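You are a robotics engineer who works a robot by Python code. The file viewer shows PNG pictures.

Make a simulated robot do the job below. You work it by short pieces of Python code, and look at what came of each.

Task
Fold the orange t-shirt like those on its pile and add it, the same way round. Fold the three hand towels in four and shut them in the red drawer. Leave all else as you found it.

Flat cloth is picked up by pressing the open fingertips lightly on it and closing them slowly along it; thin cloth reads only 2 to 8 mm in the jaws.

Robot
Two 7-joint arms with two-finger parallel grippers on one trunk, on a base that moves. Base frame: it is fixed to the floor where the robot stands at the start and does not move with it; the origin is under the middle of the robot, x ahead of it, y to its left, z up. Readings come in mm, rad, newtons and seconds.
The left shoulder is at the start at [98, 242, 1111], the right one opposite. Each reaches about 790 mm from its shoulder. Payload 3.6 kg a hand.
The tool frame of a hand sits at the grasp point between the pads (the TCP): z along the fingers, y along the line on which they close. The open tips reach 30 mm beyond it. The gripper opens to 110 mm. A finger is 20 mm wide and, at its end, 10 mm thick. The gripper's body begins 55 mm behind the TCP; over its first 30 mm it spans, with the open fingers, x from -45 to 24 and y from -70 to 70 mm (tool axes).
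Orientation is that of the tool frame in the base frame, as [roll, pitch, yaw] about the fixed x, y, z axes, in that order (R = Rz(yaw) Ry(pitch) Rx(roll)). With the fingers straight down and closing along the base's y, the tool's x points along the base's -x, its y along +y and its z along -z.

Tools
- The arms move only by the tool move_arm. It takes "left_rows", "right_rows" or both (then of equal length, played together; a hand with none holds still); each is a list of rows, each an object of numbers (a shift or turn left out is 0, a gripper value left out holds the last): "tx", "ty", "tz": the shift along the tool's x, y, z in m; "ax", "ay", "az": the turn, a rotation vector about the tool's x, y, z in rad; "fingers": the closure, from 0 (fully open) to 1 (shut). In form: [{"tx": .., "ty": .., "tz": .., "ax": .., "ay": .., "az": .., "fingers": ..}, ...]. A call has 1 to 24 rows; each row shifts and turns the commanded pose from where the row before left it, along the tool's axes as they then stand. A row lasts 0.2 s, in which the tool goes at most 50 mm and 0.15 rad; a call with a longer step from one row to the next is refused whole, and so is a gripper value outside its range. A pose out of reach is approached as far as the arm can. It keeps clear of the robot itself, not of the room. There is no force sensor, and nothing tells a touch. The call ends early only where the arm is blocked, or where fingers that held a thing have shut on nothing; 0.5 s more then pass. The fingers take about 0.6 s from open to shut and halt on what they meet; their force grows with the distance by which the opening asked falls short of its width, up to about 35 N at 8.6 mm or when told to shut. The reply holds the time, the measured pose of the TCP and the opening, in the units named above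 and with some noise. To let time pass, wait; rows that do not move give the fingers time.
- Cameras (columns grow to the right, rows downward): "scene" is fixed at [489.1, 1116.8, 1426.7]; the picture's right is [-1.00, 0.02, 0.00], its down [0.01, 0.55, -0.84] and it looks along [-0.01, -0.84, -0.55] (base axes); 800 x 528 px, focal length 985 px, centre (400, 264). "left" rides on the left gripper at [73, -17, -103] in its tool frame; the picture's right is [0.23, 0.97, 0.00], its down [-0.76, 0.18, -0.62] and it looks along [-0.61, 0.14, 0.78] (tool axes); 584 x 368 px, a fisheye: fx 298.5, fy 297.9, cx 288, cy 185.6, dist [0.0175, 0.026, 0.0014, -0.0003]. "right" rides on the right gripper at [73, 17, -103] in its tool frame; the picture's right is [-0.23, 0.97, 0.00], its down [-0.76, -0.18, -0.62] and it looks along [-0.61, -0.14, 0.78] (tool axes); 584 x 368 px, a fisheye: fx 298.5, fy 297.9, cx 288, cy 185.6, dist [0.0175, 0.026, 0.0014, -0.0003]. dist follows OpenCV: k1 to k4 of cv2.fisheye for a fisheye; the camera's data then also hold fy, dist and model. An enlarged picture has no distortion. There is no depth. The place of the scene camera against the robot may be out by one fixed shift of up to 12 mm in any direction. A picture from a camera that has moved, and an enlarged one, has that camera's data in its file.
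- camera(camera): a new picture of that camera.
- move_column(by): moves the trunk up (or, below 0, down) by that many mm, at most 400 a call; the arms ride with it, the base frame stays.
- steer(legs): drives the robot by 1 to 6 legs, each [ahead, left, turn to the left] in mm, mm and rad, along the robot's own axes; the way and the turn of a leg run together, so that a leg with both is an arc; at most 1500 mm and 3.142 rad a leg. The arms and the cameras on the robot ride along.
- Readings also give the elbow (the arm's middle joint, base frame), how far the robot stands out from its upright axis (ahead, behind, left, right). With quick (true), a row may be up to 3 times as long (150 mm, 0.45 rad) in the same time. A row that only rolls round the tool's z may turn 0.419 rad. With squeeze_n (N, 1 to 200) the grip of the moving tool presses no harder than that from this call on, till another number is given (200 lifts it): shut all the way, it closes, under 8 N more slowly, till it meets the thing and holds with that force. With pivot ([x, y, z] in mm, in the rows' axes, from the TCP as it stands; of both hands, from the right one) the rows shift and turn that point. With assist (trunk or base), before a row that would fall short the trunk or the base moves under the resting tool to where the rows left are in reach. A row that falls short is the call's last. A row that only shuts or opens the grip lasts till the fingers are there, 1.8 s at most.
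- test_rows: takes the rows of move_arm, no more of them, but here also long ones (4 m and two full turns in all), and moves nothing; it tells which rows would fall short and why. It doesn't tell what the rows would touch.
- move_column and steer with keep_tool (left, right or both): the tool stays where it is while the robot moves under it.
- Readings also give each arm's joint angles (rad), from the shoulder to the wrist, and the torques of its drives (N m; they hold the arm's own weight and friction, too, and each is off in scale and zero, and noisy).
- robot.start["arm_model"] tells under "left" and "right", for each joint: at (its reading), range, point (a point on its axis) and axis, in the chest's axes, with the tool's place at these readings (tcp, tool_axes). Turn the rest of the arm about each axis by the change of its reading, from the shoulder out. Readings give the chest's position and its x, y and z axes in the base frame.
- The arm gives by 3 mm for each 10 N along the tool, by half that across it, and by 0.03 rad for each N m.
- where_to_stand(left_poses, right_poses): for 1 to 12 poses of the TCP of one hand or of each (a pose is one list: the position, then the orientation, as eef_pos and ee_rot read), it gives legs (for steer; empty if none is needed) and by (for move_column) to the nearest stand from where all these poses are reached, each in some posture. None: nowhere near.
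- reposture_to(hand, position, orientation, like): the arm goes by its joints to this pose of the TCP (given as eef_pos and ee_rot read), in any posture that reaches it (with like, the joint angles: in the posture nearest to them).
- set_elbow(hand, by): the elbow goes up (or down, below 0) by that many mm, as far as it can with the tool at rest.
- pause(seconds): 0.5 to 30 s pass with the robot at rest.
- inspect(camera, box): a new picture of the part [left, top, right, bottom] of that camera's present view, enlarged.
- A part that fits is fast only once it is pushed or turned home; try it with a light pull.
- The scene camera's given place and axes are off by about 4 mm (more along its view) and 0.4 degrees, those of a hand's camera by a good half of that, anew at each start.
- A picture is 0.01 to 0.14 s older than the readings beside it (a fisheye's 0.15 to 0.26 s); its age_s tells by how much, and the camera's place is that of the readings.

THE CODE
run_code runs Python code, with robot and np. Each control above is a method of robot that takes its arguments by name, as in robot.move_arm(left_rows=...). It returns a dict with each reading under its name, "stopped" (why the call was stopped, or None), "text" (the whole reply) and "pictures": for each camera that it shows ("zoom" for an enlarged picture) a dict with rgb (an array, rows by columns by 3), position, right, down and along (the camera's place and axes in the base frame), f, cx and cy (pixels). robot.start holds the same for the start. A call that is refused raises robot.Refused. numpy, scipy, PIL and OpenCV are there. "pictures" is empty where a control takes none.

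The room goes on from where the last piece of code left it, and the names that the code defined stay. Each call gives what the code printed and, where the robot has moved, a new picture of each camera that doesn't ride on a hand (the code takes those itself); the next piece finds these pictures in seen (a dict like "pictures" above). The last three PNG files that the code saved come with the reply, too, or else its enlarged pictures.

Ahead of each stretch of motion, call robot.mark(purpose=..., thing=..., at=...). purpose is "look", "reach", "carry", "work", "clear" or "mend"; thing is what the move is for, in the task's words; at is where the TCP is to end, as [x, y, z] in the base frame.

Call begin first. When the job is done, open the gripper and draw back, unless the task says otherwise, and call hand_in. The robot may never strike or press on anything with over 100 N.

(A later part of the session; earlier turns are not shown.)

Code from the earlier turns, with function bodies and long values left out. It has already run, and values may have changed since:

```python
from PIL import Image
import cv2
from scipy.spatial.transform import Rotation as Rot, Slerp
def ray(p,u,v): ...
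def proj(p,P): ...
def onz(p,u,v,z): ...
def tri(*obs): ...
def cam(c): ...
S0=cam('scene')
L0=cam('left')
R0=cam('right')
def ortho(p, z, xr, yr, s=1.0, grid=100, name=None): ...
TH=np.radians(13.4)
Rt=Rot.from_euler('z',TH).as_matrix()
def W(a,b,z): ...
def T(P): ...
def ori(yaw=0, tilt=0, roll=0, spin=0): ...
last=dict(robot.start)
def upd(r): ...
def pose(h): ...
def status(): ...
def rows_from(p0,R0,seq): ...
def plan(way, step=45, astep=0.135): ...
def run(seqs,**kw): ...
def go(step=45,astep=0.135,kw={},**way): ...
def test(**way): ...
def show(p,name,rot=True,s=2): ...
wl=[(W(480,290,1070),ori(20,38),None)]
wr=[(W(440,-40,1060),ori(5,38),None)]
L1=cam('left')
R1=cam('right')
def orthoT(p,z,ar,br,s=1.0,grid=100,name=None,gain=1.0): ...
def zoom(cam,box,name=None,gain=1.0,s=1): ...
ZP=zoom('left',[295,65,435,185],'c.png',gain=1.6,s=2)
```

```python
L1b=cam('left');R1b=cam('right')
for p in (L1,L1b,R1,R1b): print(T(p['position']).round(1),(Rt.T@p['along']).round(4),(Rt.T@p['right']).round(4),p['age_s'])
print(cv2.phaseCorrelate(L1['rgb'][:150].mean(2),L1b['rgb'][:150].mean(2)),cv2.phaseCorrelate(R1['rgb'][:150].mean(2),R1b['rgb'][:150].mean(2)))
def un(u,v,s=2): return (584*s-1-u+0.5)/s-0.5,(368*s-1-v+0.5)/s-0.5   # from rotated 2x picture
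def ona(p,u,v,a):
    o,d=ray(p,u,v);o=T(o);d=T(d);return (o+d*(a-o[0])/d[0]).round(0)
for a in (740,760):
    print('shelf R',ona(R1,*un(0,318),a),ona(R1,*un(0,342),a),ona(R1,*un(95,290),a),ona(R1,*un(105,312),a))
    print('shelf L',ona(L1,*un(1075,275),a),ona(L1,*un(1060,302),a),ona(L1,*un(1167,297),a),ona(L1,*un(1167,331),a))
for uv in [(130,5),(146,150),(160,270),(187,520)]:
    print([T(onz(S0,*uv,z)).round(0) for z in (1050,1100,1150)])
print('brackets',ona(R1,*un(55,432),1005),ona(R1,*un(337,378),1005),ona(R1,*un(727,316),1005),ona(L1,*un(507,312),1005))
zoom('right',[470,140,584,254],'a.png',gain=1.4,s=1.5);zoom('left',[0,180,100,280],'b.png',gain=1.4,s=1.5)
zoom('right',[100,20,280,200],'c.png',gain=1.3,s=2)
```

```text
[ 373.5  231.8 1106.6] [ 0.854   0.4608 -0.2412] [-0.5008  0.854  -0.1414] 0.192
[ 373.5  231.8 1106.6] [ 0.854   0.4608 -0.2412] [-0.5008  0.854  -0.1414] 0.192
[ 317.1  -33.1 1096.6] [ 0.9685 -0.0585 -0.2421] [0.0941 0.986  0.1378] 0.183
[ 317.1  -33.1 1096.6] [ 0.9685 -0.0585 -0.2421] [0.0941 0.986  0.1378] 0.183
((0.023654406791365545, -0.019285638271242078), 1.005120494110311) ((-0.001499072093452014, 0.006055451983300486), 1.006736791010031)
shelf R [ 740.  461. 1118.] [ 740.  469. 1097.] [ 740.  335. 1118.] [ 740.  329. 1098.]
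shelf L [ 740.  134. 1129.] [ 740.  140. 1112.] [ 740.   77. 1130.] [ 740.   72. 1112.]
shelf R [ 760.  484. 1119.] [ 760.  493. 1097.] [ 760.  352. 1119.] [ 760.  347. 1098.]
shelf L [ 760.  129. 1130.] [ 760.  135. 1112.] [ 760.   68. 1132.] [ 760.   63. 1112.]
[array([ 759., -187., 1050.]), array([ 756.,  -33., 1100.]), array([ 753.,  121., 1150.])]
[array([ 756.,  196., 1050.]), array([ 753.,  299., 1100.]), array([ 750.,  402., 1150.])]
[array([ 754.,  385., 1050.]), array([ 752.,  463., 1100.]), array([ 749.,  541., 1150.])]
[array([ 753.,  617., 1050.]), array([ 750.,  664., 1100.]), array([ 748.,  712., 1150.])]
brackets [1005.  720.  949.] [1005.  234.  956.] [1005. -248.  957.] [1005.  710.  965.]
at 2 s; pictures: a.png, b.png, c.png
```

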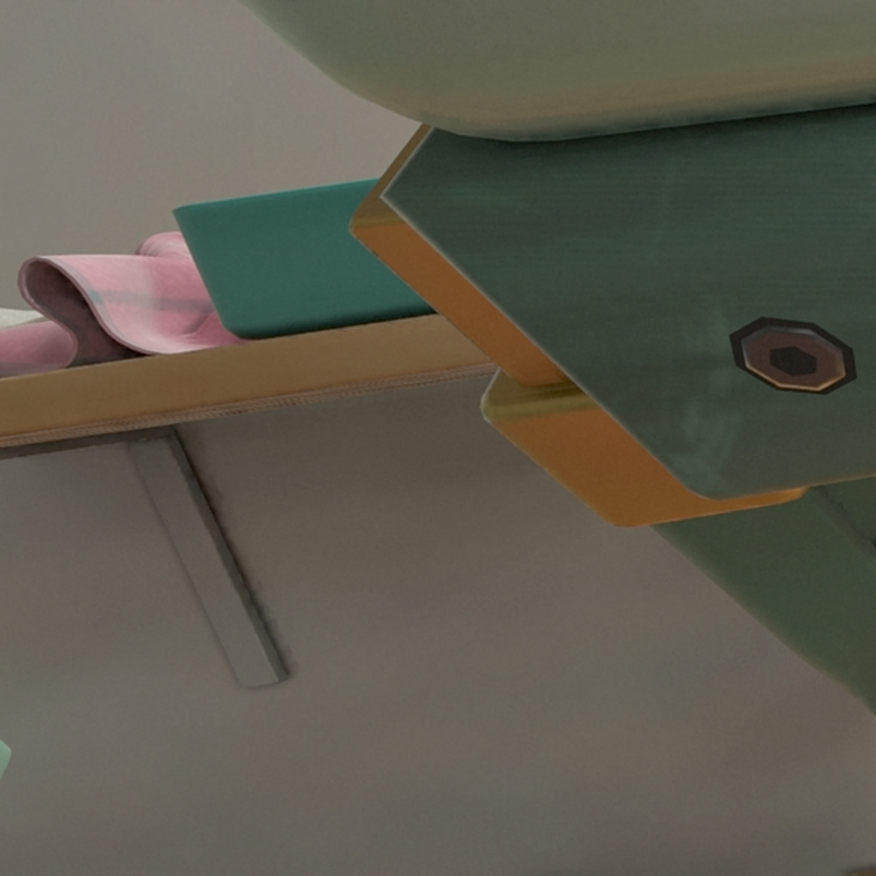

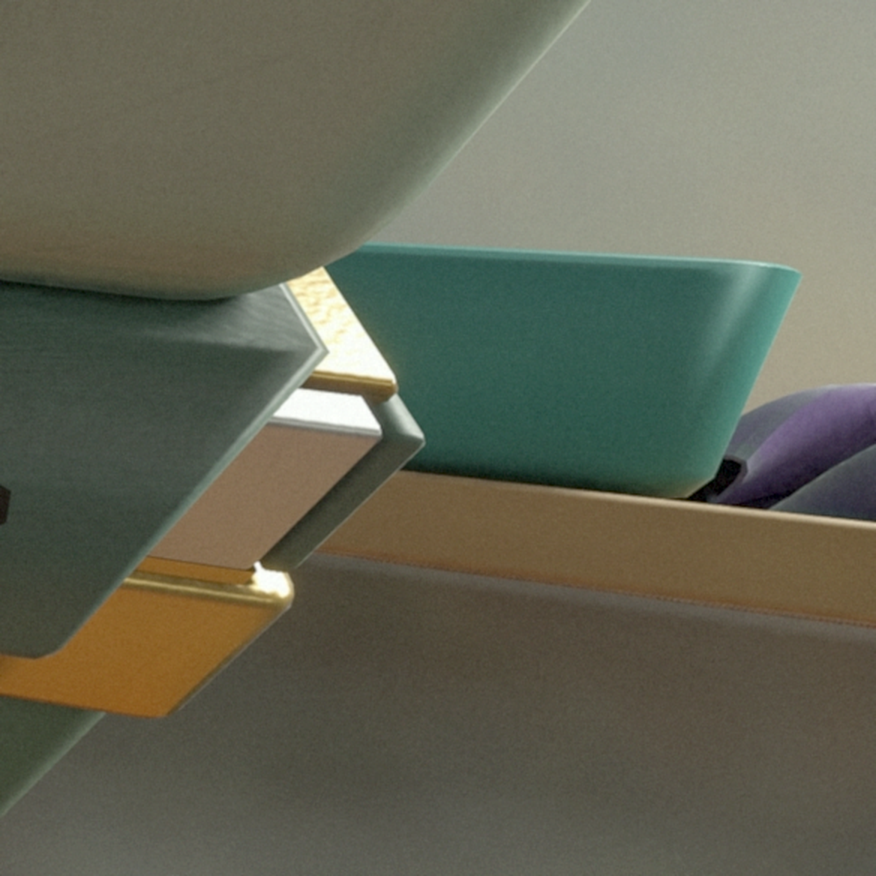

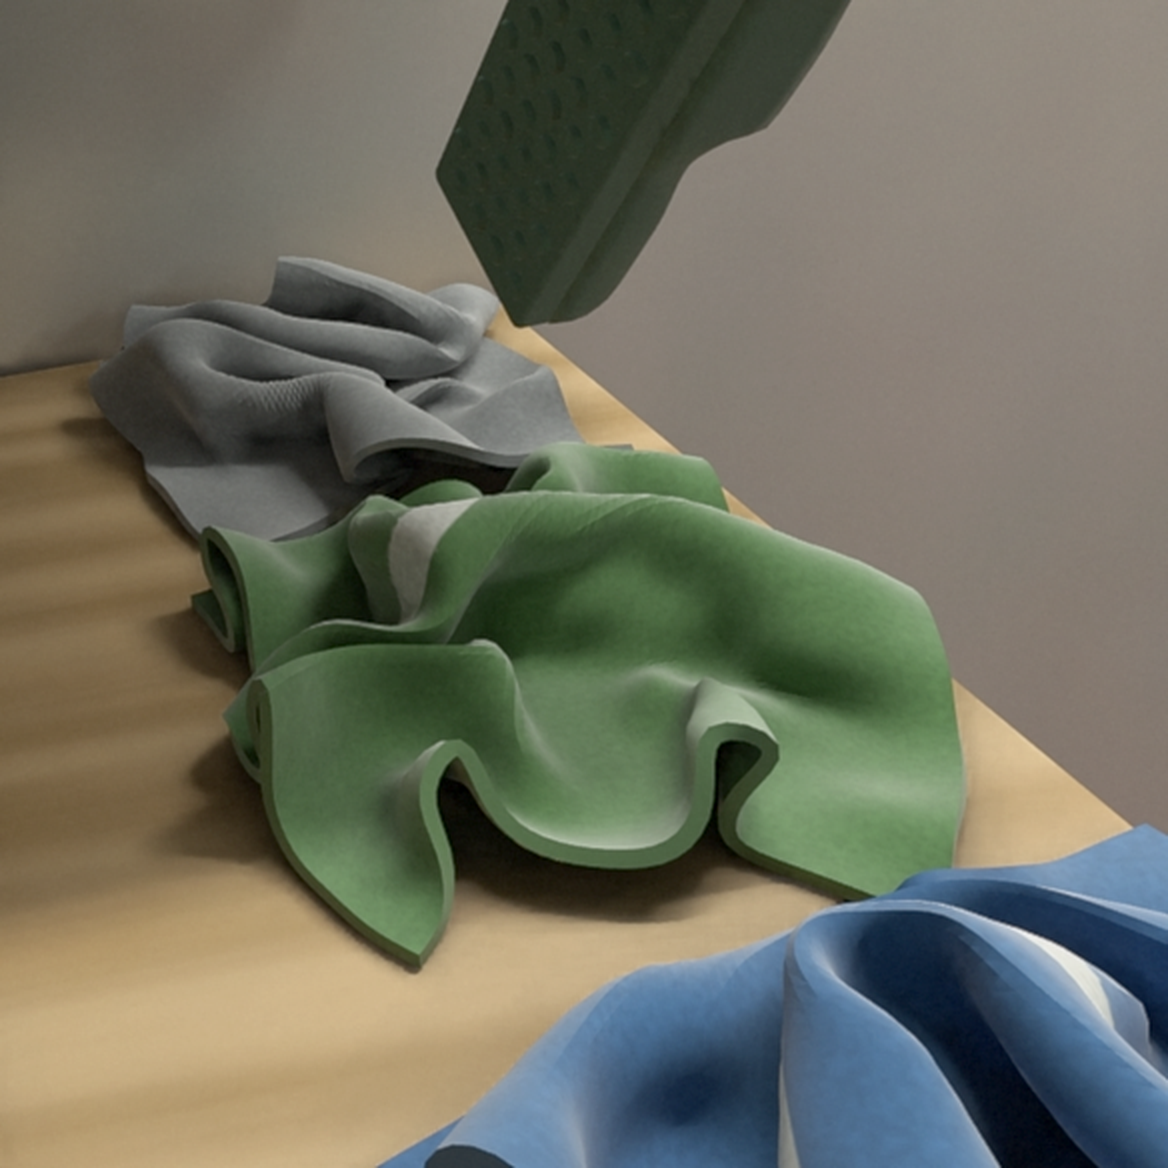

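```python
def axis_dist(p,u,v):
    o,d=ray(p,u,v); t=-(o[:2]@d[:2])/(d[:2]@d[:2]); P=o+t*d; return round(np.hypot(*P[:2])),round(P[2])
for uv in [(560,425),(578,460),(590,385),(610,330),(640,300),(670,268),(660,252),(632,195),(630,150),(634,60)]: print(uv,axis_dist(S0,*uv))
Z=zoom('right',[470,140,584,254])
def unz(u,v,s): return (584*s-1-u+0.5)/s-0.5,(584*s-1-v+0.5)/s-0.5
for a in (1005,950,900,850): print('bracket',a,ona(Z,*unz(265,682,1.5),a),ona(Z,*unz(155,437,1.5),a))
# pile from enlarged left picture, with the pitch of that view corrected so that the shirt's far edge is at a=870
def tweak(p,pitch):
    q=dict(p); Rr=Rot.from_rotvec(Rt@np.array([0,1,0])*np.radians(pitch)).as_matrix()
    for k in ('right','down','along'): q[k]=Rr@np.array(p[k])
    return q
for pitch in (0,0.7,1.0):
    Lc=tweak(L1,pitch);Zc=tweak(ZP,pitch)
    print(pitch,'far hem corner',T(onz(Lc,*un(1063,692),779)).round(0),'collar',T(onz(Lc,*un(441,644),779)).round(0),T(onz(Lc,*un(528,586),779)).round(0),'far armpit',T(onz(Lc,*un(783,603),779)).round(0),'sleeve',T(onz(Lc,*un(797,590),779)).round(0),T(onz(Lc,*un(735,537),779)).round(0))
    print('   pile low',[T(onz(Zc,*unz(u,v,2),z)).round(0) for u,v,z in [(660,778,777),(125,510,785),(1068,545,785)]])
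    for zt in (805,815): print('   pile top',zt,[T(onz(Zc,*unz(u,v,2),zt)).round(0) for u,v in [(700,660),(125,435),(1062,440),(585,268)]])
AM=robot.start['arm_model']
def fk(h,q,chest=None):
    m=AM[h];R=np.eye(3);t=np.zeros(3);pts=[];axs=[]
    for i in range(7):
        p=R@np.array(m['point'][i])+t;ax=R@np.array(m['axis'][i]);ax/=np.linalg.norm(ax)
        pts.append(p);axs.append(ax)
        Q=Rot.from_rotvec(ax*(q[i]-m['at'][i])).as_matrix()
        R=Q@R;t=Q@(t-p)+p
    tcp=R@np.array(m['tcp'])+t;Rtool=R@np.array(m['tool_axes']).T
    cp,ca=chest if chest else (np.array(last['chest position']),np.array(last['chest axes']).T)
    return ca@tcp+cp,ca@Rtool,np.array(pts)@ca.T+cp,np.array(axs)@ca.T
for h in ('left','right'):
    p,R,pts,_=fk(h,last[h+'_joint angles']);print(p.round(1),pose(h)[0],np.degrees(Rot.from_matrix(R.T@pose(h)[1]).magnitude()).round(2));print((pts@Rt).round(0))
```

```text
(560, 425) (219, 348)
(578, 460) (184, 273)
(590, 385) (181, 433)
(610, 330) (163, 541)
(640, 300) (128, 600)
(670, 268) (94, 660)
(660, 252) (111, 684)
(632, 195) (160, 771)
(630, 150) (171, 838)
(634, 60) (182, 962)
bracket 1005 [1005.  731.  950.] [1005.  729. 1092.]
bracket 950 [950. 670. 962.] [ 950.  668. 1093.]
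bracket 900 [900. 615. 973.] [ 900.  613. 1093.]
bracket 850 [850. 559. 983.] [ 850.  557. 1093.]
0 far hem corner [890. -34. 779.] collar [645. 472. 779.] [758. 470. 779.] far armpit [891. 261. 779.] sleeve [924. 253. 779.] [990. 344. 779.]
   pile low [array([754., 570., 777.]), array([739., 771., 785.]), array([928., 560., 785.])]
   pile top 805 [array([768., 572., 805.]), array([744., 778., 805.]), array([956., 585., 805.]), array([946., 800., 805.])]
   pile top 815 [array([755., 560., 815.]), array([732., 760., 815.]), array([937., 573., 815.]), array([927., 781., 815.])]
0.7 far hem corner [876. -29. 779.] collar [638. 470. 779.] [749. 466. 779.] far armpit [877. 260. 779.] sleeve [909. 253. 779.] [972. 341. 779.]
   pile low [array([745., 565., 777.]), array([730., 763., 785.]), array([913., 554., 785.])]
   pile top 805 [array([758., 566., 805.]), array([735., 770., 805.]), array([939., 577., 805.]), array([930., 787., 805.])]
   pile top 815 [array([745., 555., 815.]), array([723., 753., 815.]), array([920., 565., 815.]), array([911., 769., 815.])]
1.0 far hem corner [870. -27. 779.] collar [635. 469. 779.] [745. 465. 779.] far armpit [872. 260. 779.] sleeve [902. 253. 779.] [965. 340. 779.]
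   pile low [array([741., 563., 777.]), array([727., 760., 785.]), array([906., 551., 785.])]
   pile top 805 [array([754., 564., 805.]), array([731., 767., 805.]), array([932., 574., 805.]), array([923., 782., 805.])]
   pile top 815 [array([741., 553., 815.]), array([719., 749., 815.]), array([913., 562., 815.]), array([904., 763., 815.])]
[ 399.6  392.9 1071.1] [ 400.1  393.1 1070.5] 0.13
[[ 136.  146. 1112.]
 [ 152.  212. 1112.]
 [ 182.  301. 1107.]
 [ 276.  500. 1109.]
 [ 323.  427. 1152.]
 [ 369.  249. 1220.]
 [ 401.  261. 1177.]]
[ 436.3   63.  1060.9] [ 437.    62.9 1060.3] 0.11
[[  55. -192. 1112.]
 [  39. -258. 1112.]
 [ 116. -289. 1155.]
 [ 307. -335. 1256.]
 [ 330. -242. 1250.]
 [ 322.  -50. 1210.]
 [ 356.  -47. 1167.]]
at 2 s; pictures: 025_zoom.png
```

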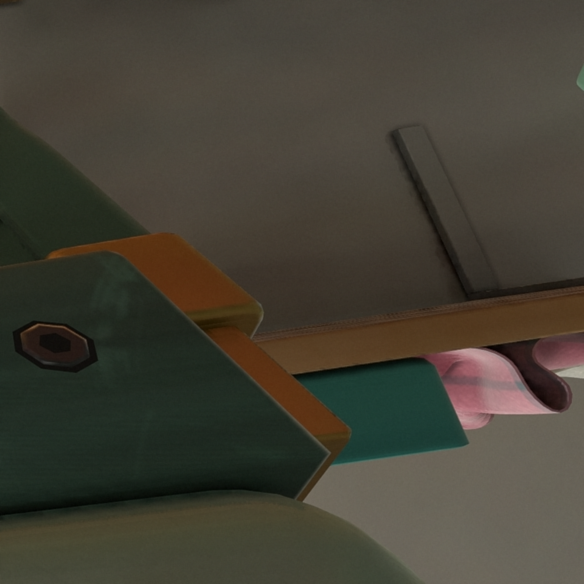

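```python
def drive(a,b,hd=0,**kw):
    x,y,h0=last['robot x, y, heading']
    d=W(a,b,0)[:2]-np.array([x,y]); dt=TH+np.radians(hd)-h0
    c=h0+dt/2; v=np.array([[np.cos(c),np.sin(c)],[-np.sin(c),np.cos(c)]])@d/np.sinc(dt/2/np.pi)
    r=upd(robot.steer(legs=[[float(v[0]),float(v[1]),float(dt)]],**kw)); return r
robot.mark(purpose='reach',thing='orange t-shirt',at=W(500,560,1070).round().tolist())
r=drive(80,170);status();print(last['stands out'])
L2=cam('left');R2=cam('right');show(L2,'a.png');show(R2,'b.png')
```

```text
left T [ 483.1  563.7 1070.6] z [ 0.52  0.34 -0.79] y [-0.54  0.84  0.  ] gap 110.0 elbow [ 236.  723. 1109.] q [ 1.24  1.46 -0.49  2.5   2.22 -2.44  2.36]
right T [ 518.4  233.4 1060.1] z [ 0.59  0.19 -0.79] y [-0.31  0.95 -0.  ] gap 110.0 elbow [ 455.  -84. 1256.] q [ 2.27  0.14 -1.63  2.04  1.83 -1.66  2.15]
base [ 82. 174.] -0.009 chest [ 160.  173. 1116.] bow 12.3 trunk [-229.0, 534.0] t 4.2 stopped None
[480.0, 320.0, 620.0, 320.0]
at 4 s; pictures: scene, a.png, b.png
```

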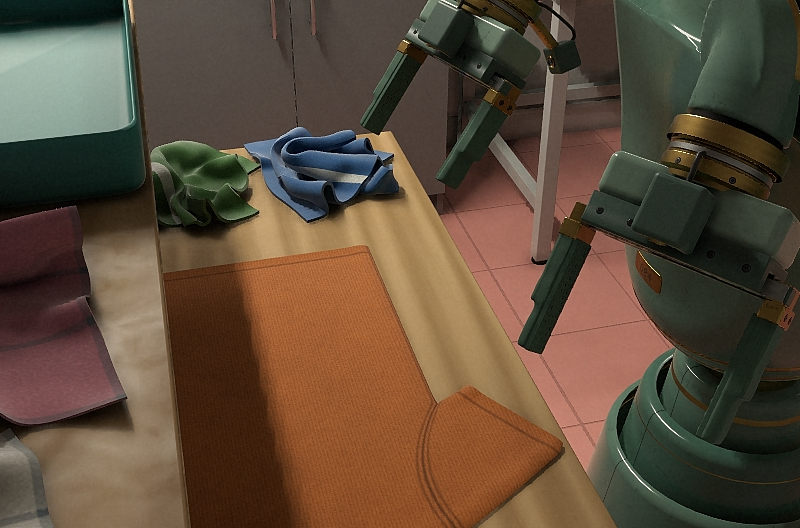

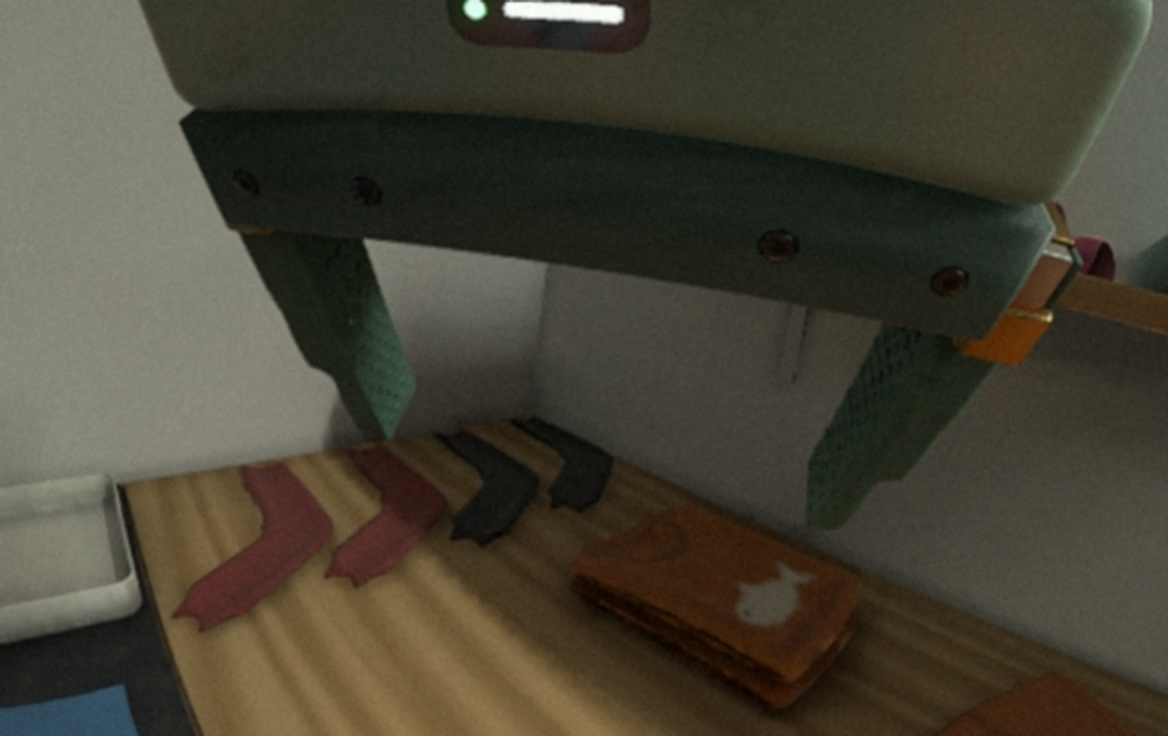

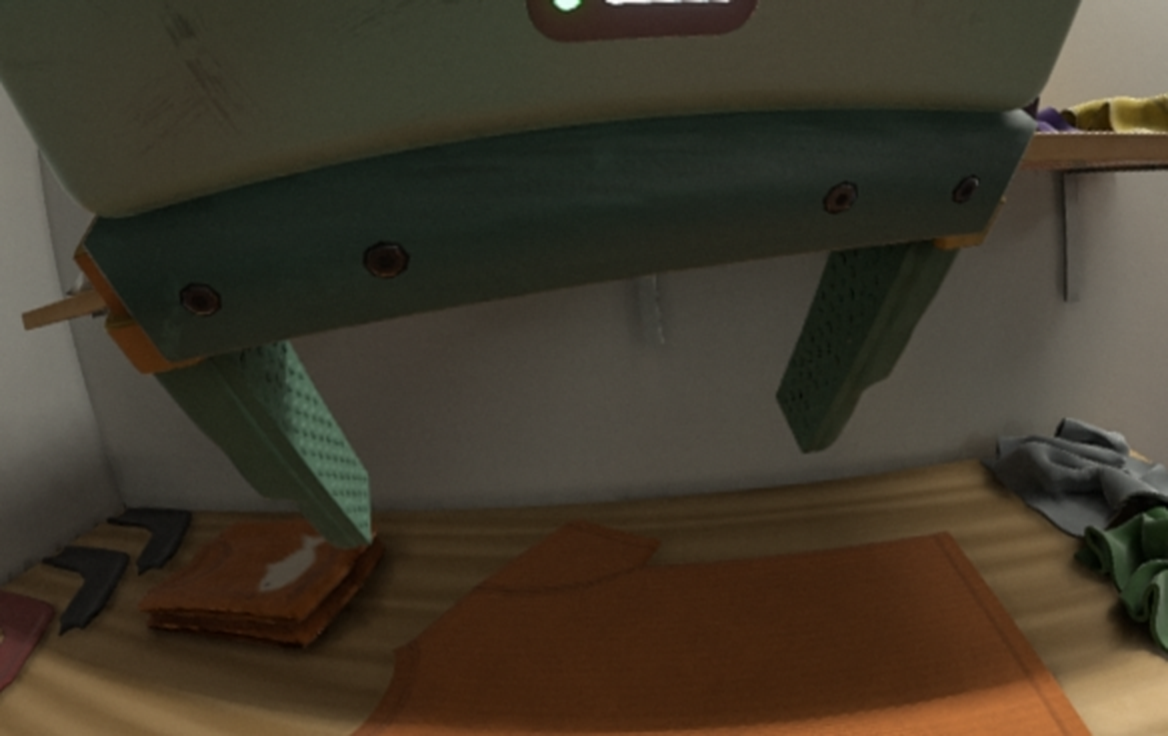

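```python
ZP2=zoom('left',[140,0,305,135],'a.png',gain=1.6,s=2)
ZP3=zoom('right',[380,20,530,130],'b.png',gain=1.7,s=2)
orthoT(R2,779,(550,1050),(-350,900),1.0,name='c.png',gain=1.6,grid=50)
```

```text
at 4 s; pictures: a.png, b.png, c.png
```

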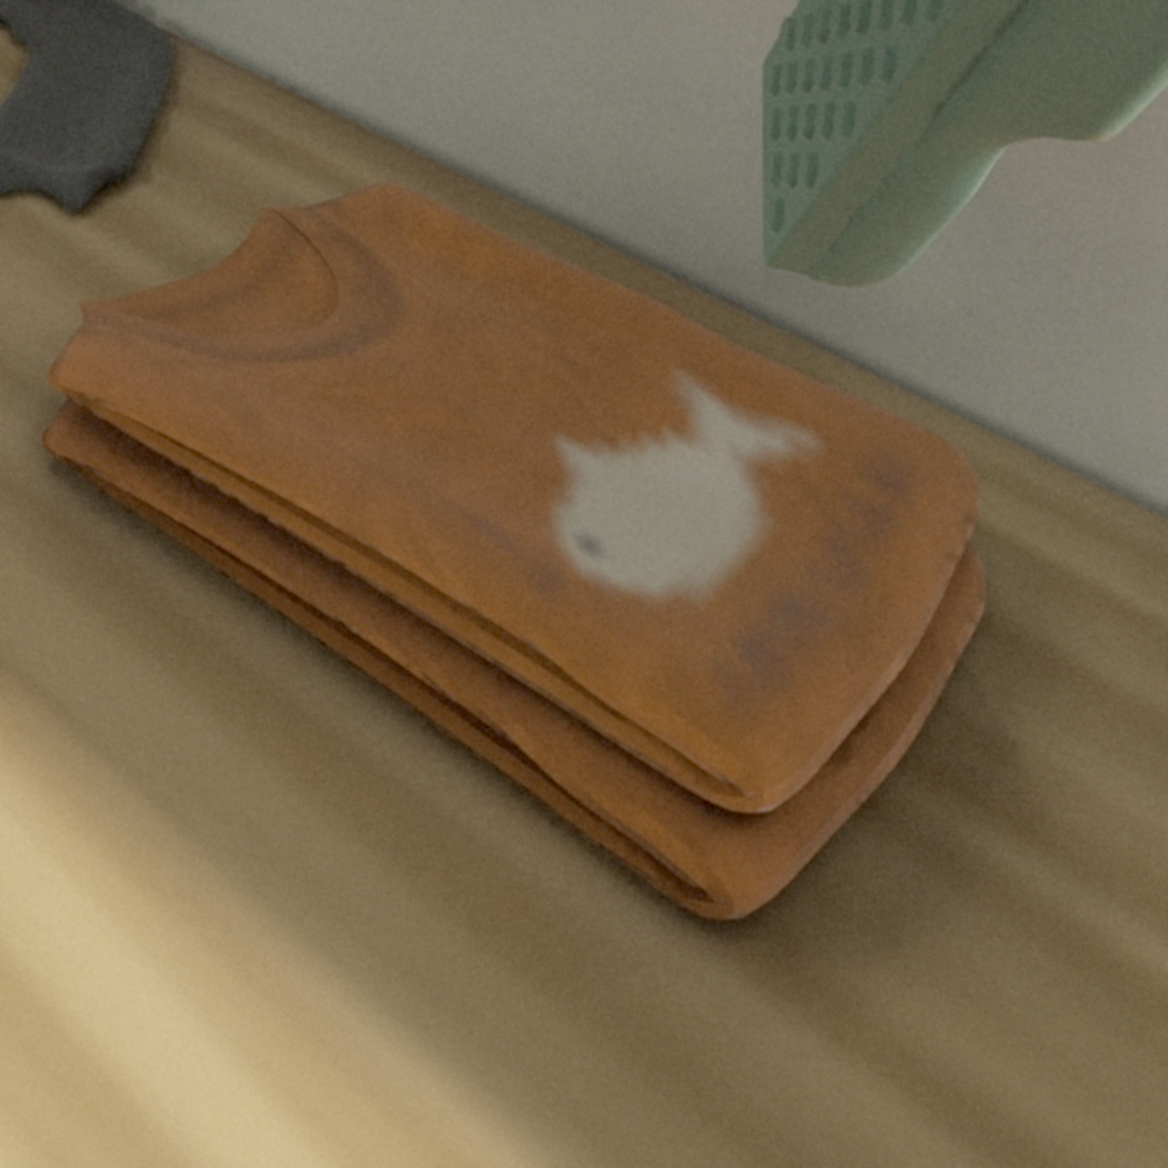

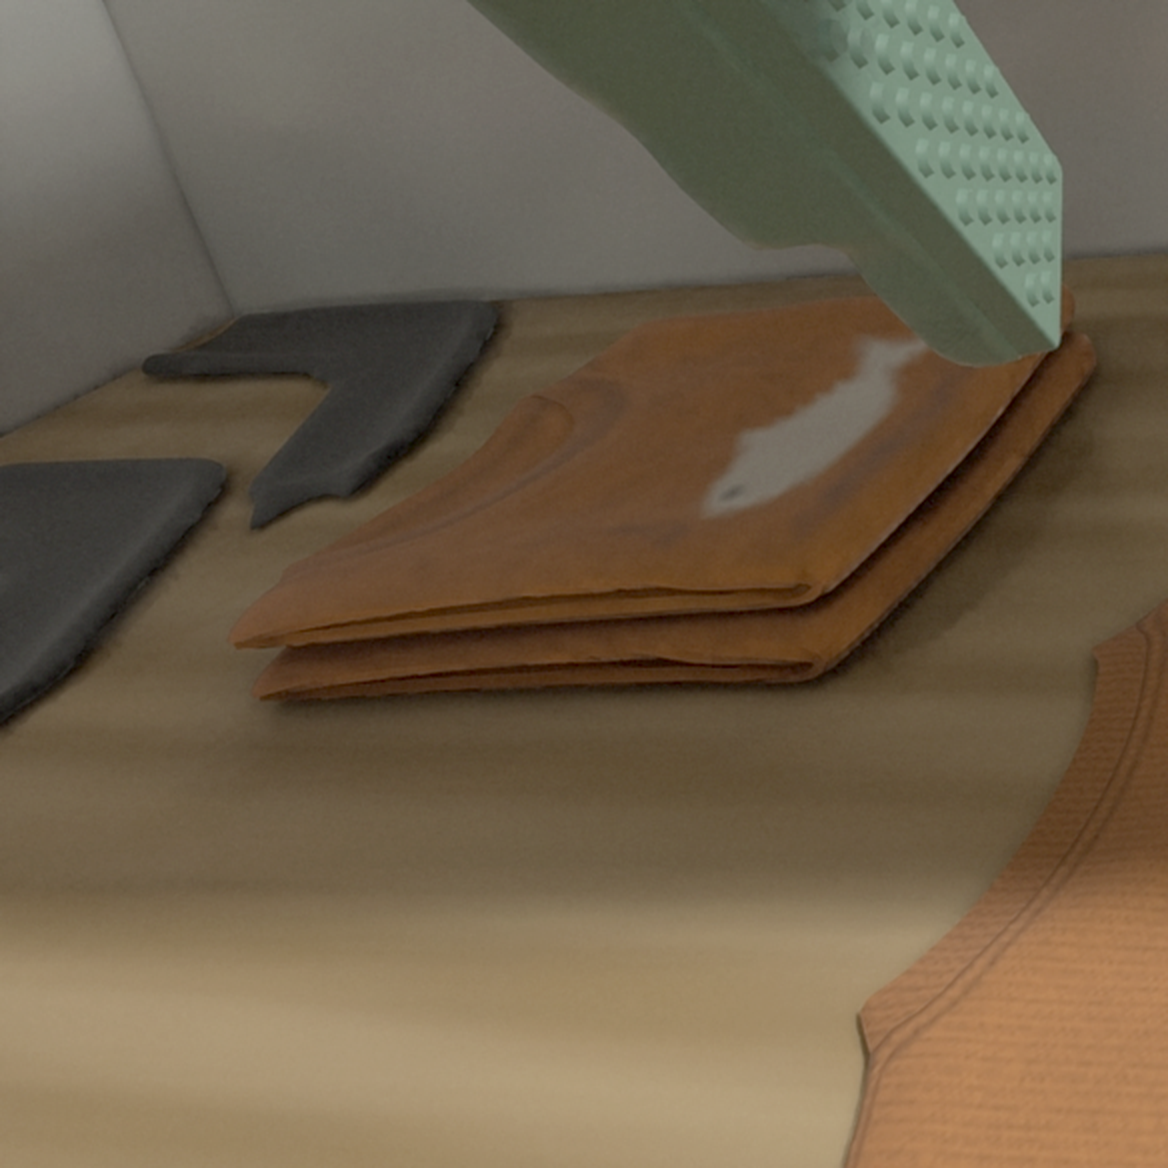

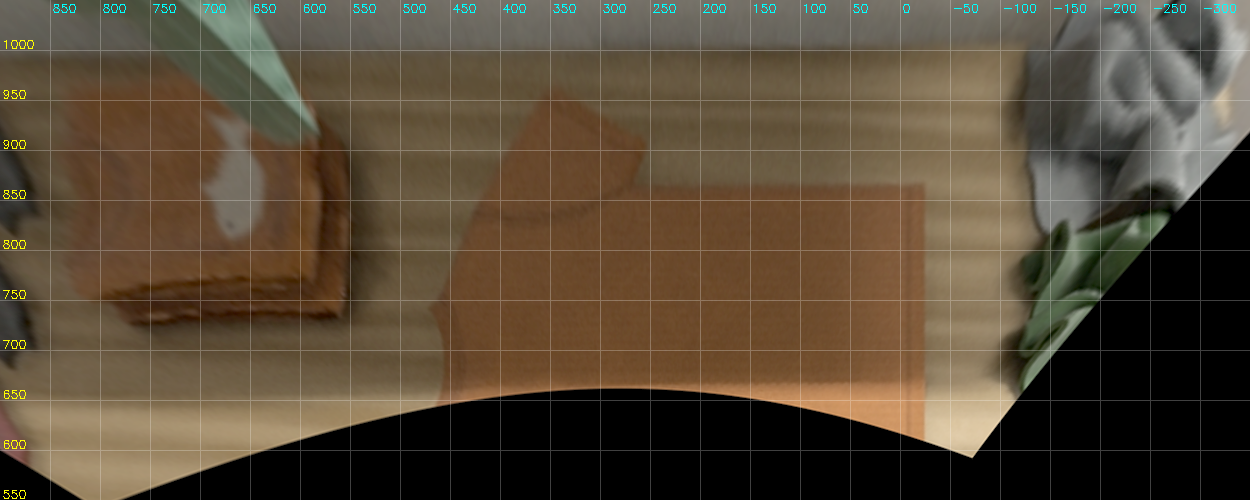

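```python
from scipy.optimize import least_squares
def uz(u,v): return unz(u,v,2)
obs={ # name:(on_table,[(group,pic,uv)])
'hemN':(1,[('S',S0,(368,246)),('L0',L0,(101,146.5)),('R0',R0,(358,155))]),
'armN':(1,[('S',S0,(437,402)),('L0',L0,(296,139)),('R0',R0,(543,82.5))]),
'slN1':(1,[('S',S0,(468,386)),('L0',L0,(284,116)),('R0',R0,(535,63))]),
'slN2':(1,[('S',S0,(565,446)),('L0',L0,(368,69))]),
'blueC':(1,[('S',S0,(308,221)),('L0',L0,(77.5,179)),('R0',R0,(322.5,204))]),
'greenC':(1,[('S',S0,(259.5,212)),('R1',R1,un(756,671))]),
'hemF':(1,[('L1',L1,un(1063,692)),('R1',R1,un(574,541)),('R2',R2,un(946,533))]),
'colF':(1,[('L1',ZP,uz(968,910)),('R2',ZP3,uz(1094,648)),('R1',R1,un(120,641))]),
'colN':(1,[('L1',L1,un(441,644)),('R2',ZP3,uz(861,1005)),('R1',R1,un(55,709))]),
'slF1':(1,[('L1',L1,un(797,590)),('R2',R2,un(662,542))]),
'slF2':(1,[('L1',L1,un(735,537)),('R2',R2,un(573,521)),('L2',L2,un(1058,672)),('R1',R1,un(286,536))]),
'armF':(1,[('L1',L1,un(783,603)),('R2',R2,un(645,566)),('R1',R1,un(320,571))]),
'eye':(0,[('L1',ZP,uz(632,517)),('L2',ZP2,uz(588,545)),('R2',ZP3,uz(734,494))]),
'topNL':(0,[('L1',ZP,uz(125,438)),('L2',ZP2,uz(48,375)),('R2',ZP3,uz(229,640))]),
'botNL':(0,[('L1',ZP,uz(124,505)),('L2',ZP2,uz(42,440)),('R2',ZP3,uz(251,692))]),
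'pcolN':(0,[('L1',ZP,uz(187,383)),('L2',ZP2,uz(82,303)),('R2',ZP3,uz(282,573))]),
'tail':(0,[('L1',ZP,uz(812,395)),('L2',ZP2,uz(678,370)),('R2',ZP3,uz(858,337))]),
'topNR':(0,[('L1',ZP,uz(692,668)),('L2',ZP2,uz(745,795)),('R2',ZP3,uz(810,590))]),
'botNR':(0,[('L1',ZP,uz(662,764)),('L2',ZP2,uz(714,903)),('R2',ZP3,uz(815,668))]),
'topFL':(0,[('L1',ZP,uz(580,268)),('L2',ZP2,uz(378,183)),('R2',ZP3,uz(645,324))]),
'topFR':(0,[('L1',ZP,uz(1062,445)),('L2',ZP2,uz(970,475)),('R2',ZP3,uz(1073,298))]),
'sock':(0,[('L1',ZP,uz(155,320)),('R2',ZP3,uz(252,527))]),
}
G=['S','L0','R0','L1','R1','L2','R2'];names=list(obs)
X0=np.array([tri(*[(p,*uv) for g,p,uv in obs[n][1]])[0] for n in names])
def adj(p,x):
    q=dict(p);Rr=Rot.from_rotvec(x[:3]).as_matrix()
    for k in ('right','down','along'): q[k]=Rr@np.array(p[k])
    q['position']=np.array(p['position'])+x[3:6];return q
def res(x):
    C=x[:42].reshape(7,6);zt=x[42];X=x[43:].reshape(-1,3);r=[]
    for i,g in enumerate(G):
        r+=list(C[i,:3]/np.radians(0.4 if g=='S' else 0.5))+list(C[i,3:]/(7 if g=='S' else 3))
    for i,j in ((3,5),(4,6)): r+=list((C[i,:3]-C[j,:3])/np.radians(0.2))+list((C[i,3:]-C[j,3:])/2)
    for n,P in zip(names,X):
        if obs[n][0]: r.append((P[2]-zt)/1.0)
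        for g,p,uv in obs[n][1]:
            o,d=ray(adj(p,C[G.index(g)]),*uv);e=(P-o)/np.linalg.norm(P-o)-d
            r+=list(e/(0.003 if p['f']<400 else 0.0015))
    return np.array(r)
sol=least_squares(res,np.r_[np.zeros(42),778,X0.ravel()],x_scale='jac',loss='soft_l1')
C=sol.x[:42].reshape(7,6);print('z cloth',sol.x[42],sol.cost)
for g,c in zip(G,C): print(g,np.degrees(T(c[:3])).round(2),T(c[3:]).round(1))
PT={n:T(P) for n,P in zip(names,sol.x[43:].reshape(-1,3))}
for n in PT: print(n,PT[n].round(1))
SC=C[0].copy()
```

```text
z cloth 776.4484021198791 22.9898200944721
S [ 0.19  0.08 -0.14] [-1.9 -1.  -2.6]
L0 [0.02 0.02 0.01] [-0.7  0.9  0.9]
R0 [-0.23 -0.23 -0.12] [ 0.9 -1.2  0.3]
L1 [0.34 0.73 0.1 ] [-1.8  1.2 -0.7]
R1 [ 0.19 -0.47  0.01] [ 1.2 -0.7  0.8]
L2 [0.29 0.57 0.06] [-1.6  0.5 -0.4]
R2 [ 0.21 -0.4  -0.06] [ 2.5 -0.7 -0.4]
hemN [513.3 -21.2 776.5]
armN [511.8 273.1 776.4]
slN1 [476.8 258.2 777. ]
slN2 [413.2 359.6 776. ]
blueC [574.1 -99.1 776.4]
greenC [ 630.9 -138.   776.4]
hemF [872.5 -23.3 776.7]
colF [754.1 478.4 776.2]
colN [639.8 479.4 776.6]
slF1 [915.2 255.  776.4]
slF2 [974.6 351.  776.4]
armF [877.1 266.8 776.5]
eye [794.5 633.2 809.6]
topNL [736.2 781.5 802.7]
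botNL [733.9 778.2 783.1]
pcolN [770.5 801.4 803.6]
tail [897.1 655.8 810.3]
topNR [750.9 569.3 805.4]
botNR [741.1 567.4 783.3]
topFL [927.  792.7 806. ]
topFR [929.2 574.6 806.3]
sock [834.4 910.7 774.1]
at 4 s; pictures: none, as the robot has not moved
```

```python
ZT=775.0   # table top estimate
def tip(a,b,z,tilt=0,yaw=0,f=None,roll=0,spin=0):
    # pose whose finger-end centre is at (a,b) and whose lowest finger corner is at z
    R=ori(yaw,tilt,roll,spin)
    p=W(a,b,z+10*abs(R[2,0]))-30*R[:,2]
    return (p,R,f)
def gp(g): return 1-g/110
wl=[tip(440,346,ZT+50,20,f=gp(40))];wr=[tip(526,7,ZT+50,30,f=gp(40))]
test(left=wl+[tip(440,346,ZT,20),tip(600,346,ZT+130,5),tip(758,346,ZT+15,-10)],right=wr+[tip(526,7,ZT,30),tip(600,7,ZT+70,5),tip(672,7,ZT+15,-25)])
def pz(t): return list(t[0])+list(Rot.from_matrix(t[1]).as_euler('xyz'))
r=robot.where_to_stand(left_poses=[pz(tip(440,346,ZT,20)),pz(tip(758,346,ZT+15,-10))],right_poses=[pz(tip(526,7,ZT,30)),pz(tip(672,7,ZT+15,-25))]);print(r['text'])
r=robot.where_to_stand(left_poses=[pz(tip(945,340,ZT,25)),pz(tip(630,340,ZT+15,45))],right_poses=[pz(tip(862,7,ZT,10)),pz(tip(715,7,ZT+15,45))]);print(r['text'])
```

```text
left hand would fall short: row 1, 2, 3, 4 (row 1: joint 4 at its end (1 is at the shoulder); short by 300.0 mm and 0.628 rad; the last pose is in reach with the trunk moved by -150.0 mm; with assist the robot looks for a place from which the rows are in reach)
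legs: [[150.0, 0.0, 0.0]]
by: 100.0
legs: [[150.0, 75.0, 0.0]]
by: 0.0
at 4 s; pictures: scene
```

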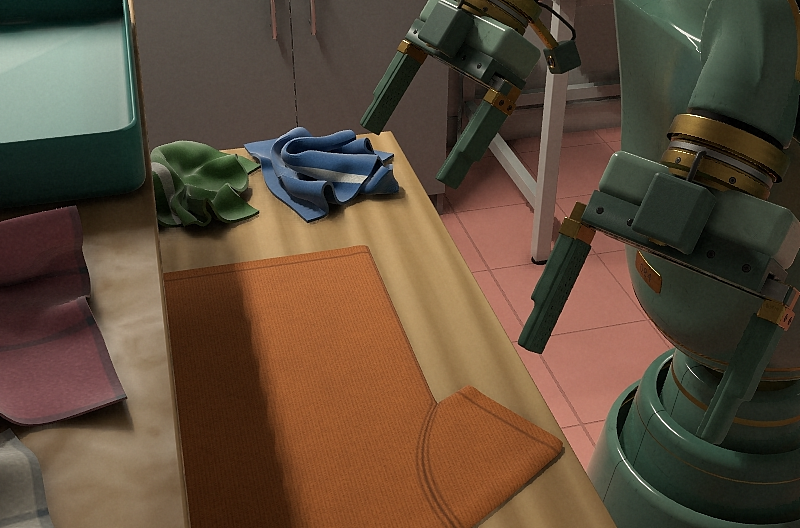

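```python
for q4 in (0.035,0.3,0.6,1.0,1.5,2.0,2.3,2.513):
    q=np.array(last['left_joint angles']);q[3]=q4;_,_,pts,_=fk('left',q);print(q4,np.linalg.norm(pts[5]-pts[1]).round(0),end='; ')
print()
LIM={h:np.array(AM[h]['range']) for h in ('left','right')}
def jac(h,q,chest=None):
    p,R,pts,axs=fk(h,q,chest)
    return p,R,np.vstack([np.cross(axs,p-pts).T,axs.T]),pts
def ik(h,P,Rg,q0,chest=None,it=60):
    q=np.array(q0,float);lo,hi=LIM[h].T;mid=(lo+hi)/2
    for i in range(it):
        p,R,J,pts=jac(h,q,chest)
        e=np.r_[P-p,300*Rot.from_matrix(Rg@R.T).as_rotvec()];J=J.copy();J[3:]*=300
        if np.linalg.norm(e)<0.3 and i>3: break
        w=np.ones(7)
        for _ in range(3):
            Jw=J*w;dq=w*(Jw.T@np.linalg.solve(Jw@Jw.T+100*np.eye(6),e))
            blk=((q+dq>hi)|(q+dq<lo))&(w>0)&((hi-q<0.02)|(q-lo<0.02))
            if not blk.any(): break
            w[blk]=0
        dq*=min(1,0.25/np.abs(dq).max())
        q=np.clip(q+dq,lo+0.005,hi-0.005)
    p,R,J,pts=jac(h,q,chest)
    return q,np.linalg.norm(np.r_[P-p,300*Rot.from_matrix(Rg@R.T).as_rotvec()]),pts
def chest_at(a,b,hd,bow,z=None):
    Rz=Rot.from_euler('z',TH+np.radians(hd)).as_matrix();Ry=Rot.from_euler('y',bow,degrees=True).as_matrix()
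    p=W(a,b,0)+Rz@Ry@np.array([0,0,362.]);p[2]=(762+362*np.cos(np.radians(bow))) if z is None else z
    return p,Rz@Ry
def sim(h,poses,chest=None,q0=None):
    q=np.array(last[h+'_joint angles'] if q0 is None else q0);p,R,_,_=fk(h,q,chest)
    for P,Rg,*_ in poses:
        n=int(max(np.linalg.norm(P-p)/40,Rot.from_matrix(R.T@Rg).magnitude()/0.15))+1;w=Rot.from_matrix(R.T@Rg).as_rotvec();worst=0
        for j in range(1,n+1):
            q,e,pts=ik(h,p+(P-p)*j/n,R@Rot.from_rotvec(w*j/n).as_matrix(),q,chest);worst=max(worst,e)
        p,R=P,Rg
        print(h,T(P).round(0),'err %.0f worst %.0f'%(e,worst),'q',q.round(2),'elb',T(pts[3]).round(0),'wr',T(pts[5]).round(0),'d',np.linalg.norm(pts[5]-pts[1]).round(0))
    return q
sim('left',[tip(440,346,ZT+50,10),tip(440,346,ZT,10),tip(600,346,ZT+130,5),tip(758,346,ZT+15,0)])
sim('right',wr+[tip(526,7,ZT,30),tip(600,7,ZT+70,5),tip(672,7,ZT+15,-25)])
```

```text
0.035 601.0; 0.3 602.0; 0.6 590.0; 1.0 555.0; 1.5 479.0; 2.0 374.0; 2.3 299.0; 2.513 242.0; 
left [435. 346. 856.] err 4 worst 33 q [ 0.94  0.76 -0.98  2.5   2.   -2.57  2.44] elb [354. 610. 939.] wr [ 406.  345. 1043.] d 246.0
left [435. 346. 806.] err 0 worst 0 q [ 0.65  0.7  -0.87  2.45  1.71 -2.54  2.23] elb [304. 598. 890.] wr [402. 346. 993.] d 260.0
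left [597. 346. 936.] err 0 worst 0 q [ 1.32  0.58 -0.9   1.86  2.29 -2.66  2.16] elb [ 434.  563. 1003.] wr [ 581.  346. 1125.] d 406.0
left [758. 346. 820.] err 0 worst 0 q [ 1.36  0.02 -0.48  0.6   1.15 -2.07  0.95] elb [ 475.  406. 1005.] wr [ 758.  346. 1010.] d 590.0
right [511.   7. 856.] err 0 worst 0 q [ 1.9   0.74 -2.08  2.42  1.23 -1.6   2.33] elb [ 423. -263. 1125.] wr [ 416.    7. 1020.] d 267.0
right [511.   7. 806.] err 0 worst 0 q [ 1.76  0.72 -2.13  2.34  1.06 -1.56  2.35] elb [ 427. -257. 1090.] wr [416.   7. 970.] d 288.0
right [597.   7. 876.] err 0 worst 0 q [ 2.01  0.61 -2.01  1.83  1.99 -1.41  1.58] elb [ 442. -229. 1159.] wr [ 581.    7. 1065.] d 413.0
right [685.   7. 821.] err 1 worst 1 q [ 1.63 -0.05 -1.97  0.19  2.8  -2.2   1.  ] elb [ 482.  -30. 1051.] wr [764.   7. 994.] d 603.0
at 4 s; pictures: none, as the robot has not moved
```

```python
wl=[tip(500,400,ZT+150,18,yaw=10,f=gp(70)),tip(452,343,ZT+30,12,f=gp(40))];wr=[tip(530,70,ZT+150,32,yaw=6,f=gp(70)),tip(528,8,ZT+30,30,f=gp(40))]
r=test(left=wl+[tip(448,343,ZT,12)],right=wr+[tip(526,7,ZT,30)])
if 'every row' in r['text']:
    robot.mark(purpose='reach',thing='orange t-shirt',at=wl[-1][0].round().tolist())
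    go(left=wl,right=wr);status()
    L3=cam('left');R3=cam('right');show(L3,'a.png');show(R3,'b.png')
```

```text
left hand would fall short: row 1 (row 1: joint 4 at its end (1 is at the shoulder); short by 172.0 mm and 0.436 rad; another posture of the arm reaches the last pose; with assist the robot looks for a place from which the rows are in reach)
at 4 s; pictures: scene
```

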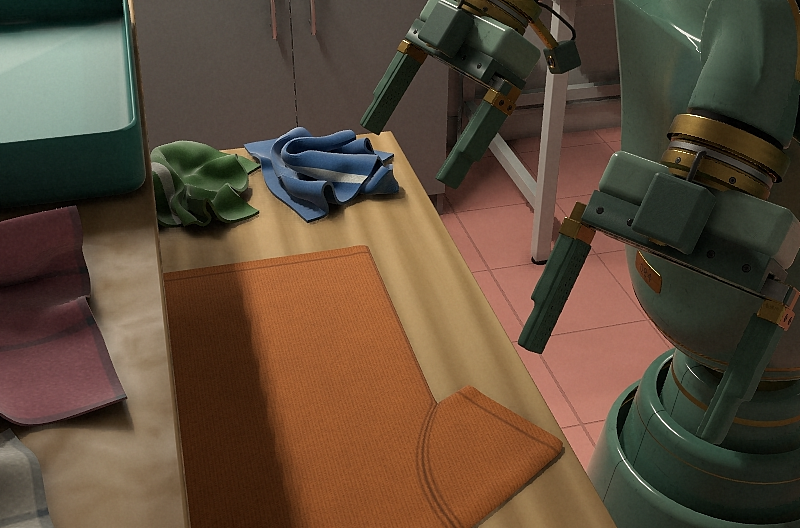

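```python
wl=[tip(535,500,ZT+225,26,yaw=22,f=gp(85)),tip(505,400,ZT+120,16,yaw=8,f=gp(60)),tip(454,343,ZT+30,12,f=gp(40))]
wr=[tip(535,160,ZT+210,35,yaw=12,f=gp(85)),tip(532,65,ZT+120,32,yaw=5,f=gp(60)),tip(528,8,ZT+30,30,f=gp(40))]
r=test(left=wl+[tip(448,343,ZT,12)],right=wr+[tip(526,7,ZT,30)])
if 'every row' in r['text']:
    robot.mark(purpose='reach',thing='orange t-shirt',at=wl[-1][0].round().tolist())
    go(left=wl,right=wr);status()
    L3=cam('left');R3=cam('right');show(L3,'a.png');show(R3,'b.png')
```

```text
every row is in reach
left T [448.  343.3 837.1] z [ 0.21 -0.   -0.98] y [ 0.  1. -0.] gap 40.0 elbow [350. 614. 938.] q [ 0.92  0.77 -1.04  2.47  1.78 -2.41  2.3 ]
right T [512.9   7.5 835.9] z [ 0.5   0.   -0.87] y [-0.  1.  0.] gap 40.0 elbow [ 424. -261. 1108.] q [ 1.83  0.74 -2.08  2.39  1.16 -1.59  2.33]
base [ 82. 174.] -0.009 chest [ 160.  173. 1116.] bow 12.3 trunk [-229.0, 534.0] t 6.7 stopped None
at 7 s; pictures: scene, a.png, b.png
```

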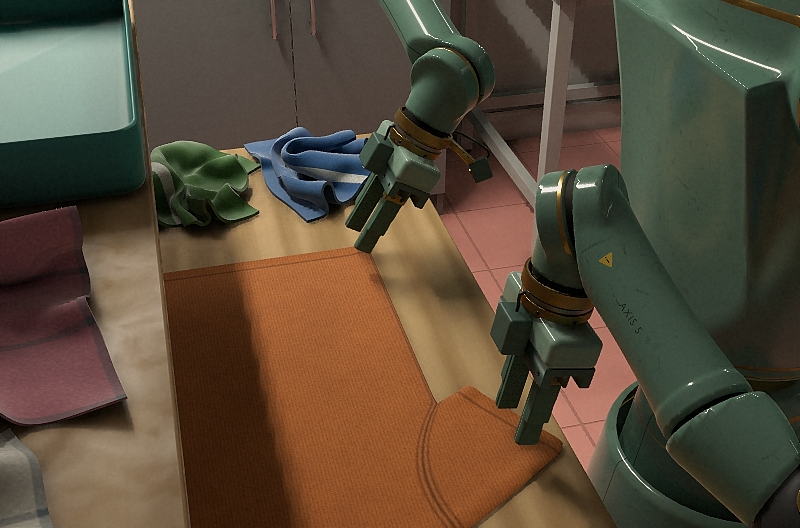

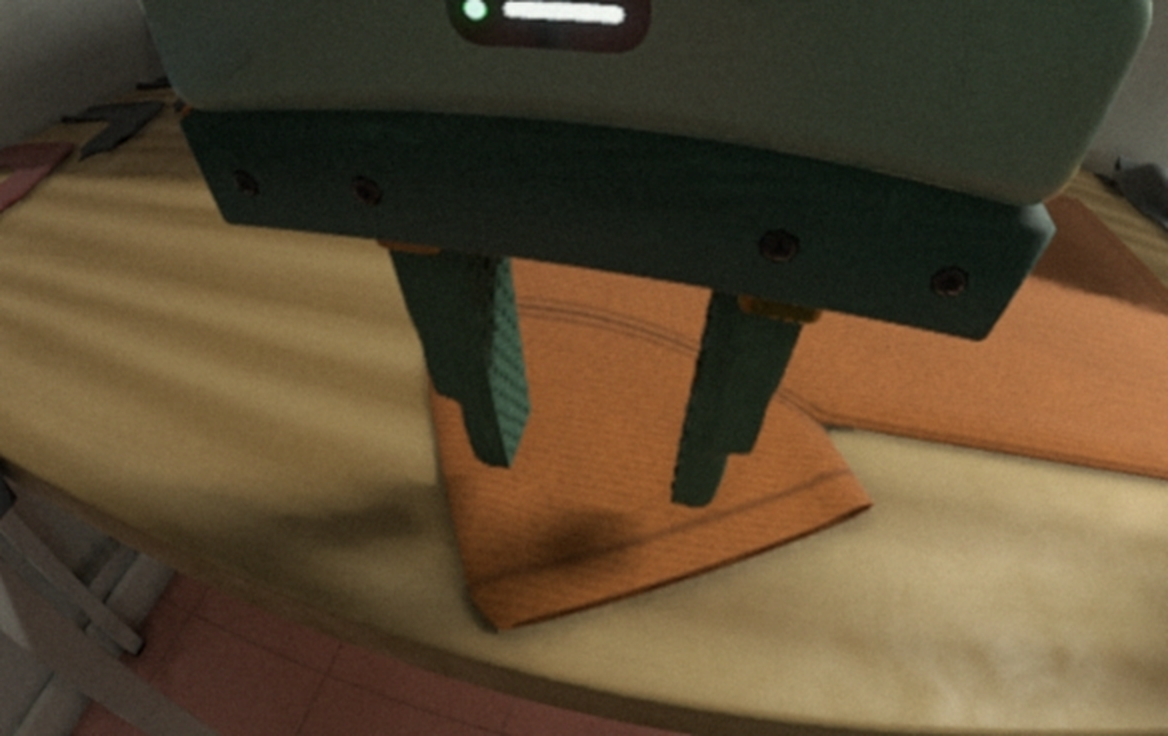

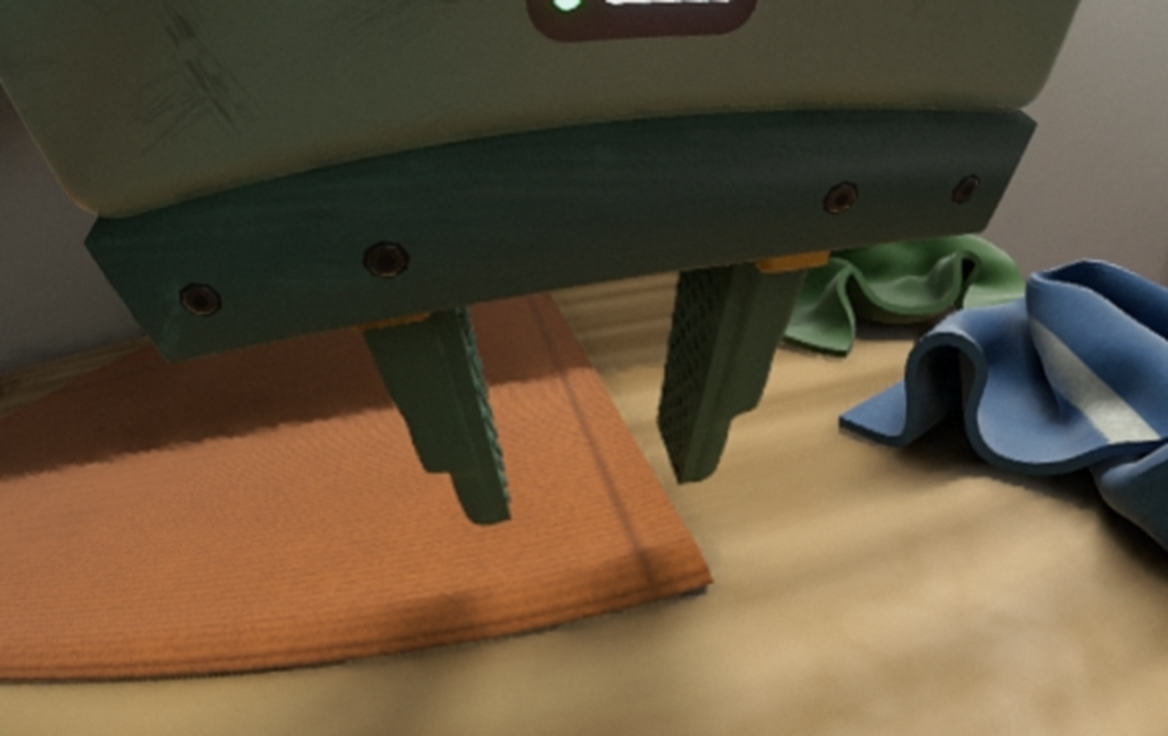

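```python
Sa=adj(S0,SC)
for z in (772,776,780):
    print(z,'hem',T(onz(R3,*un(712,584),z)).round(1),'blue',T(onz(R3,*un(839,424),z)).round(1),'slN1',T(onz(L3,*un(872,505),z)).round(1),'slN2',T(onz(L3,*un(497,629),z)).round(1),'arm',T(onz(L3,*un(827,429),z)).round(1))
def triT(*o):
    X,e=tri(*o);return T(X).round(1),e
print(triT((R3,*un(712,584)),(R0,358,155)),triT((R3,*un(712,584)),(Sa,368,246)))
print(triT((L3,*un(872,505)),(L0,284,116)),triT((L3,*un(872,505)),(Sa,468,386)))
# finger-end corners in the hand pictures against the model
for h,p in (('left',L3),('right',R3)):
    P,R=pose(h)
    for c in [(10,20,30),(10,-20,30),(-10,20,30),(-10,-20,30)]:
        u,v=proj(p,P+R@np.array(c));print(h,c,np.round(((583.5-u)*2,(367.5-v)*2)))
def wrench(h,ref):
    q=np.array(last[h+'_joint angles']);_,_,J,_=jac(h,q);J=J.copy();J[:3]/=1000
    dt=np.array(last[h+'_joint torques'])-ref[h]
    F=np.linalg.lstsq(J[:3].T,-dt,rcond=None)[0];return T(F).round(1)
def tq(): return {h:np.array(last[h+'_joint torques']) for h in ('left','right')}
print(tq())
```

```text
772 hem [511.  -18.3 772. ] blue [574.1 -98.1 772. ] slN1 [487.5 249.4 772. ] slN2 [419.1 357.9 772. ] arm [521.4 263.9 772. ]
776 hem [507.1 -16.8 776. ] blue [568.  -93.9 776. ] slN1 [484.1 251.4 776. ] slN2 [417.5 357.1 776. ] arm [517.  265.5 776. ]
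780 hem [503.2 -15.3 780. ] blue [562.  -89.7 780. ] slN1 [480.6 253.5 780. ] slN2 [415.8 356.2 780. ] arm [512.7 267.2 780. ]
(array([513.8, -18.7, 770. ]), [0.8, 0.8]) (array([512.1, -19.9, 774.7]), [3.3, 3.3])
(array([473.2, 257.3, 788. ]), [0.4, 0.4]) (array([477.2, 257.1, 780.5]), [3.3, 3.3])
left (10, 20, 30) [499. 479.]
left (10, -20, 30) [657. 512.]
left (-10, 20, 30) [522. 415.]
left (-10, -20, 30) [670. 444.]
right (10, 20, 30) [522. 508.]
right (10, -20, 30) [678. 475.]
right (-10, 20, 30) [509. 440.]
right (-10, -20, 30) [655. 412.]
{'left': array([ 8.79,  2.69,  5.44,  2.84, -0.26,  0.04, -0.01]), 'right': array([12.29,  0.47,  4.42,  3.72, -0.11, -0.21,  0.09])}
at 7 s; pictures: none, as the robot has not moved
```

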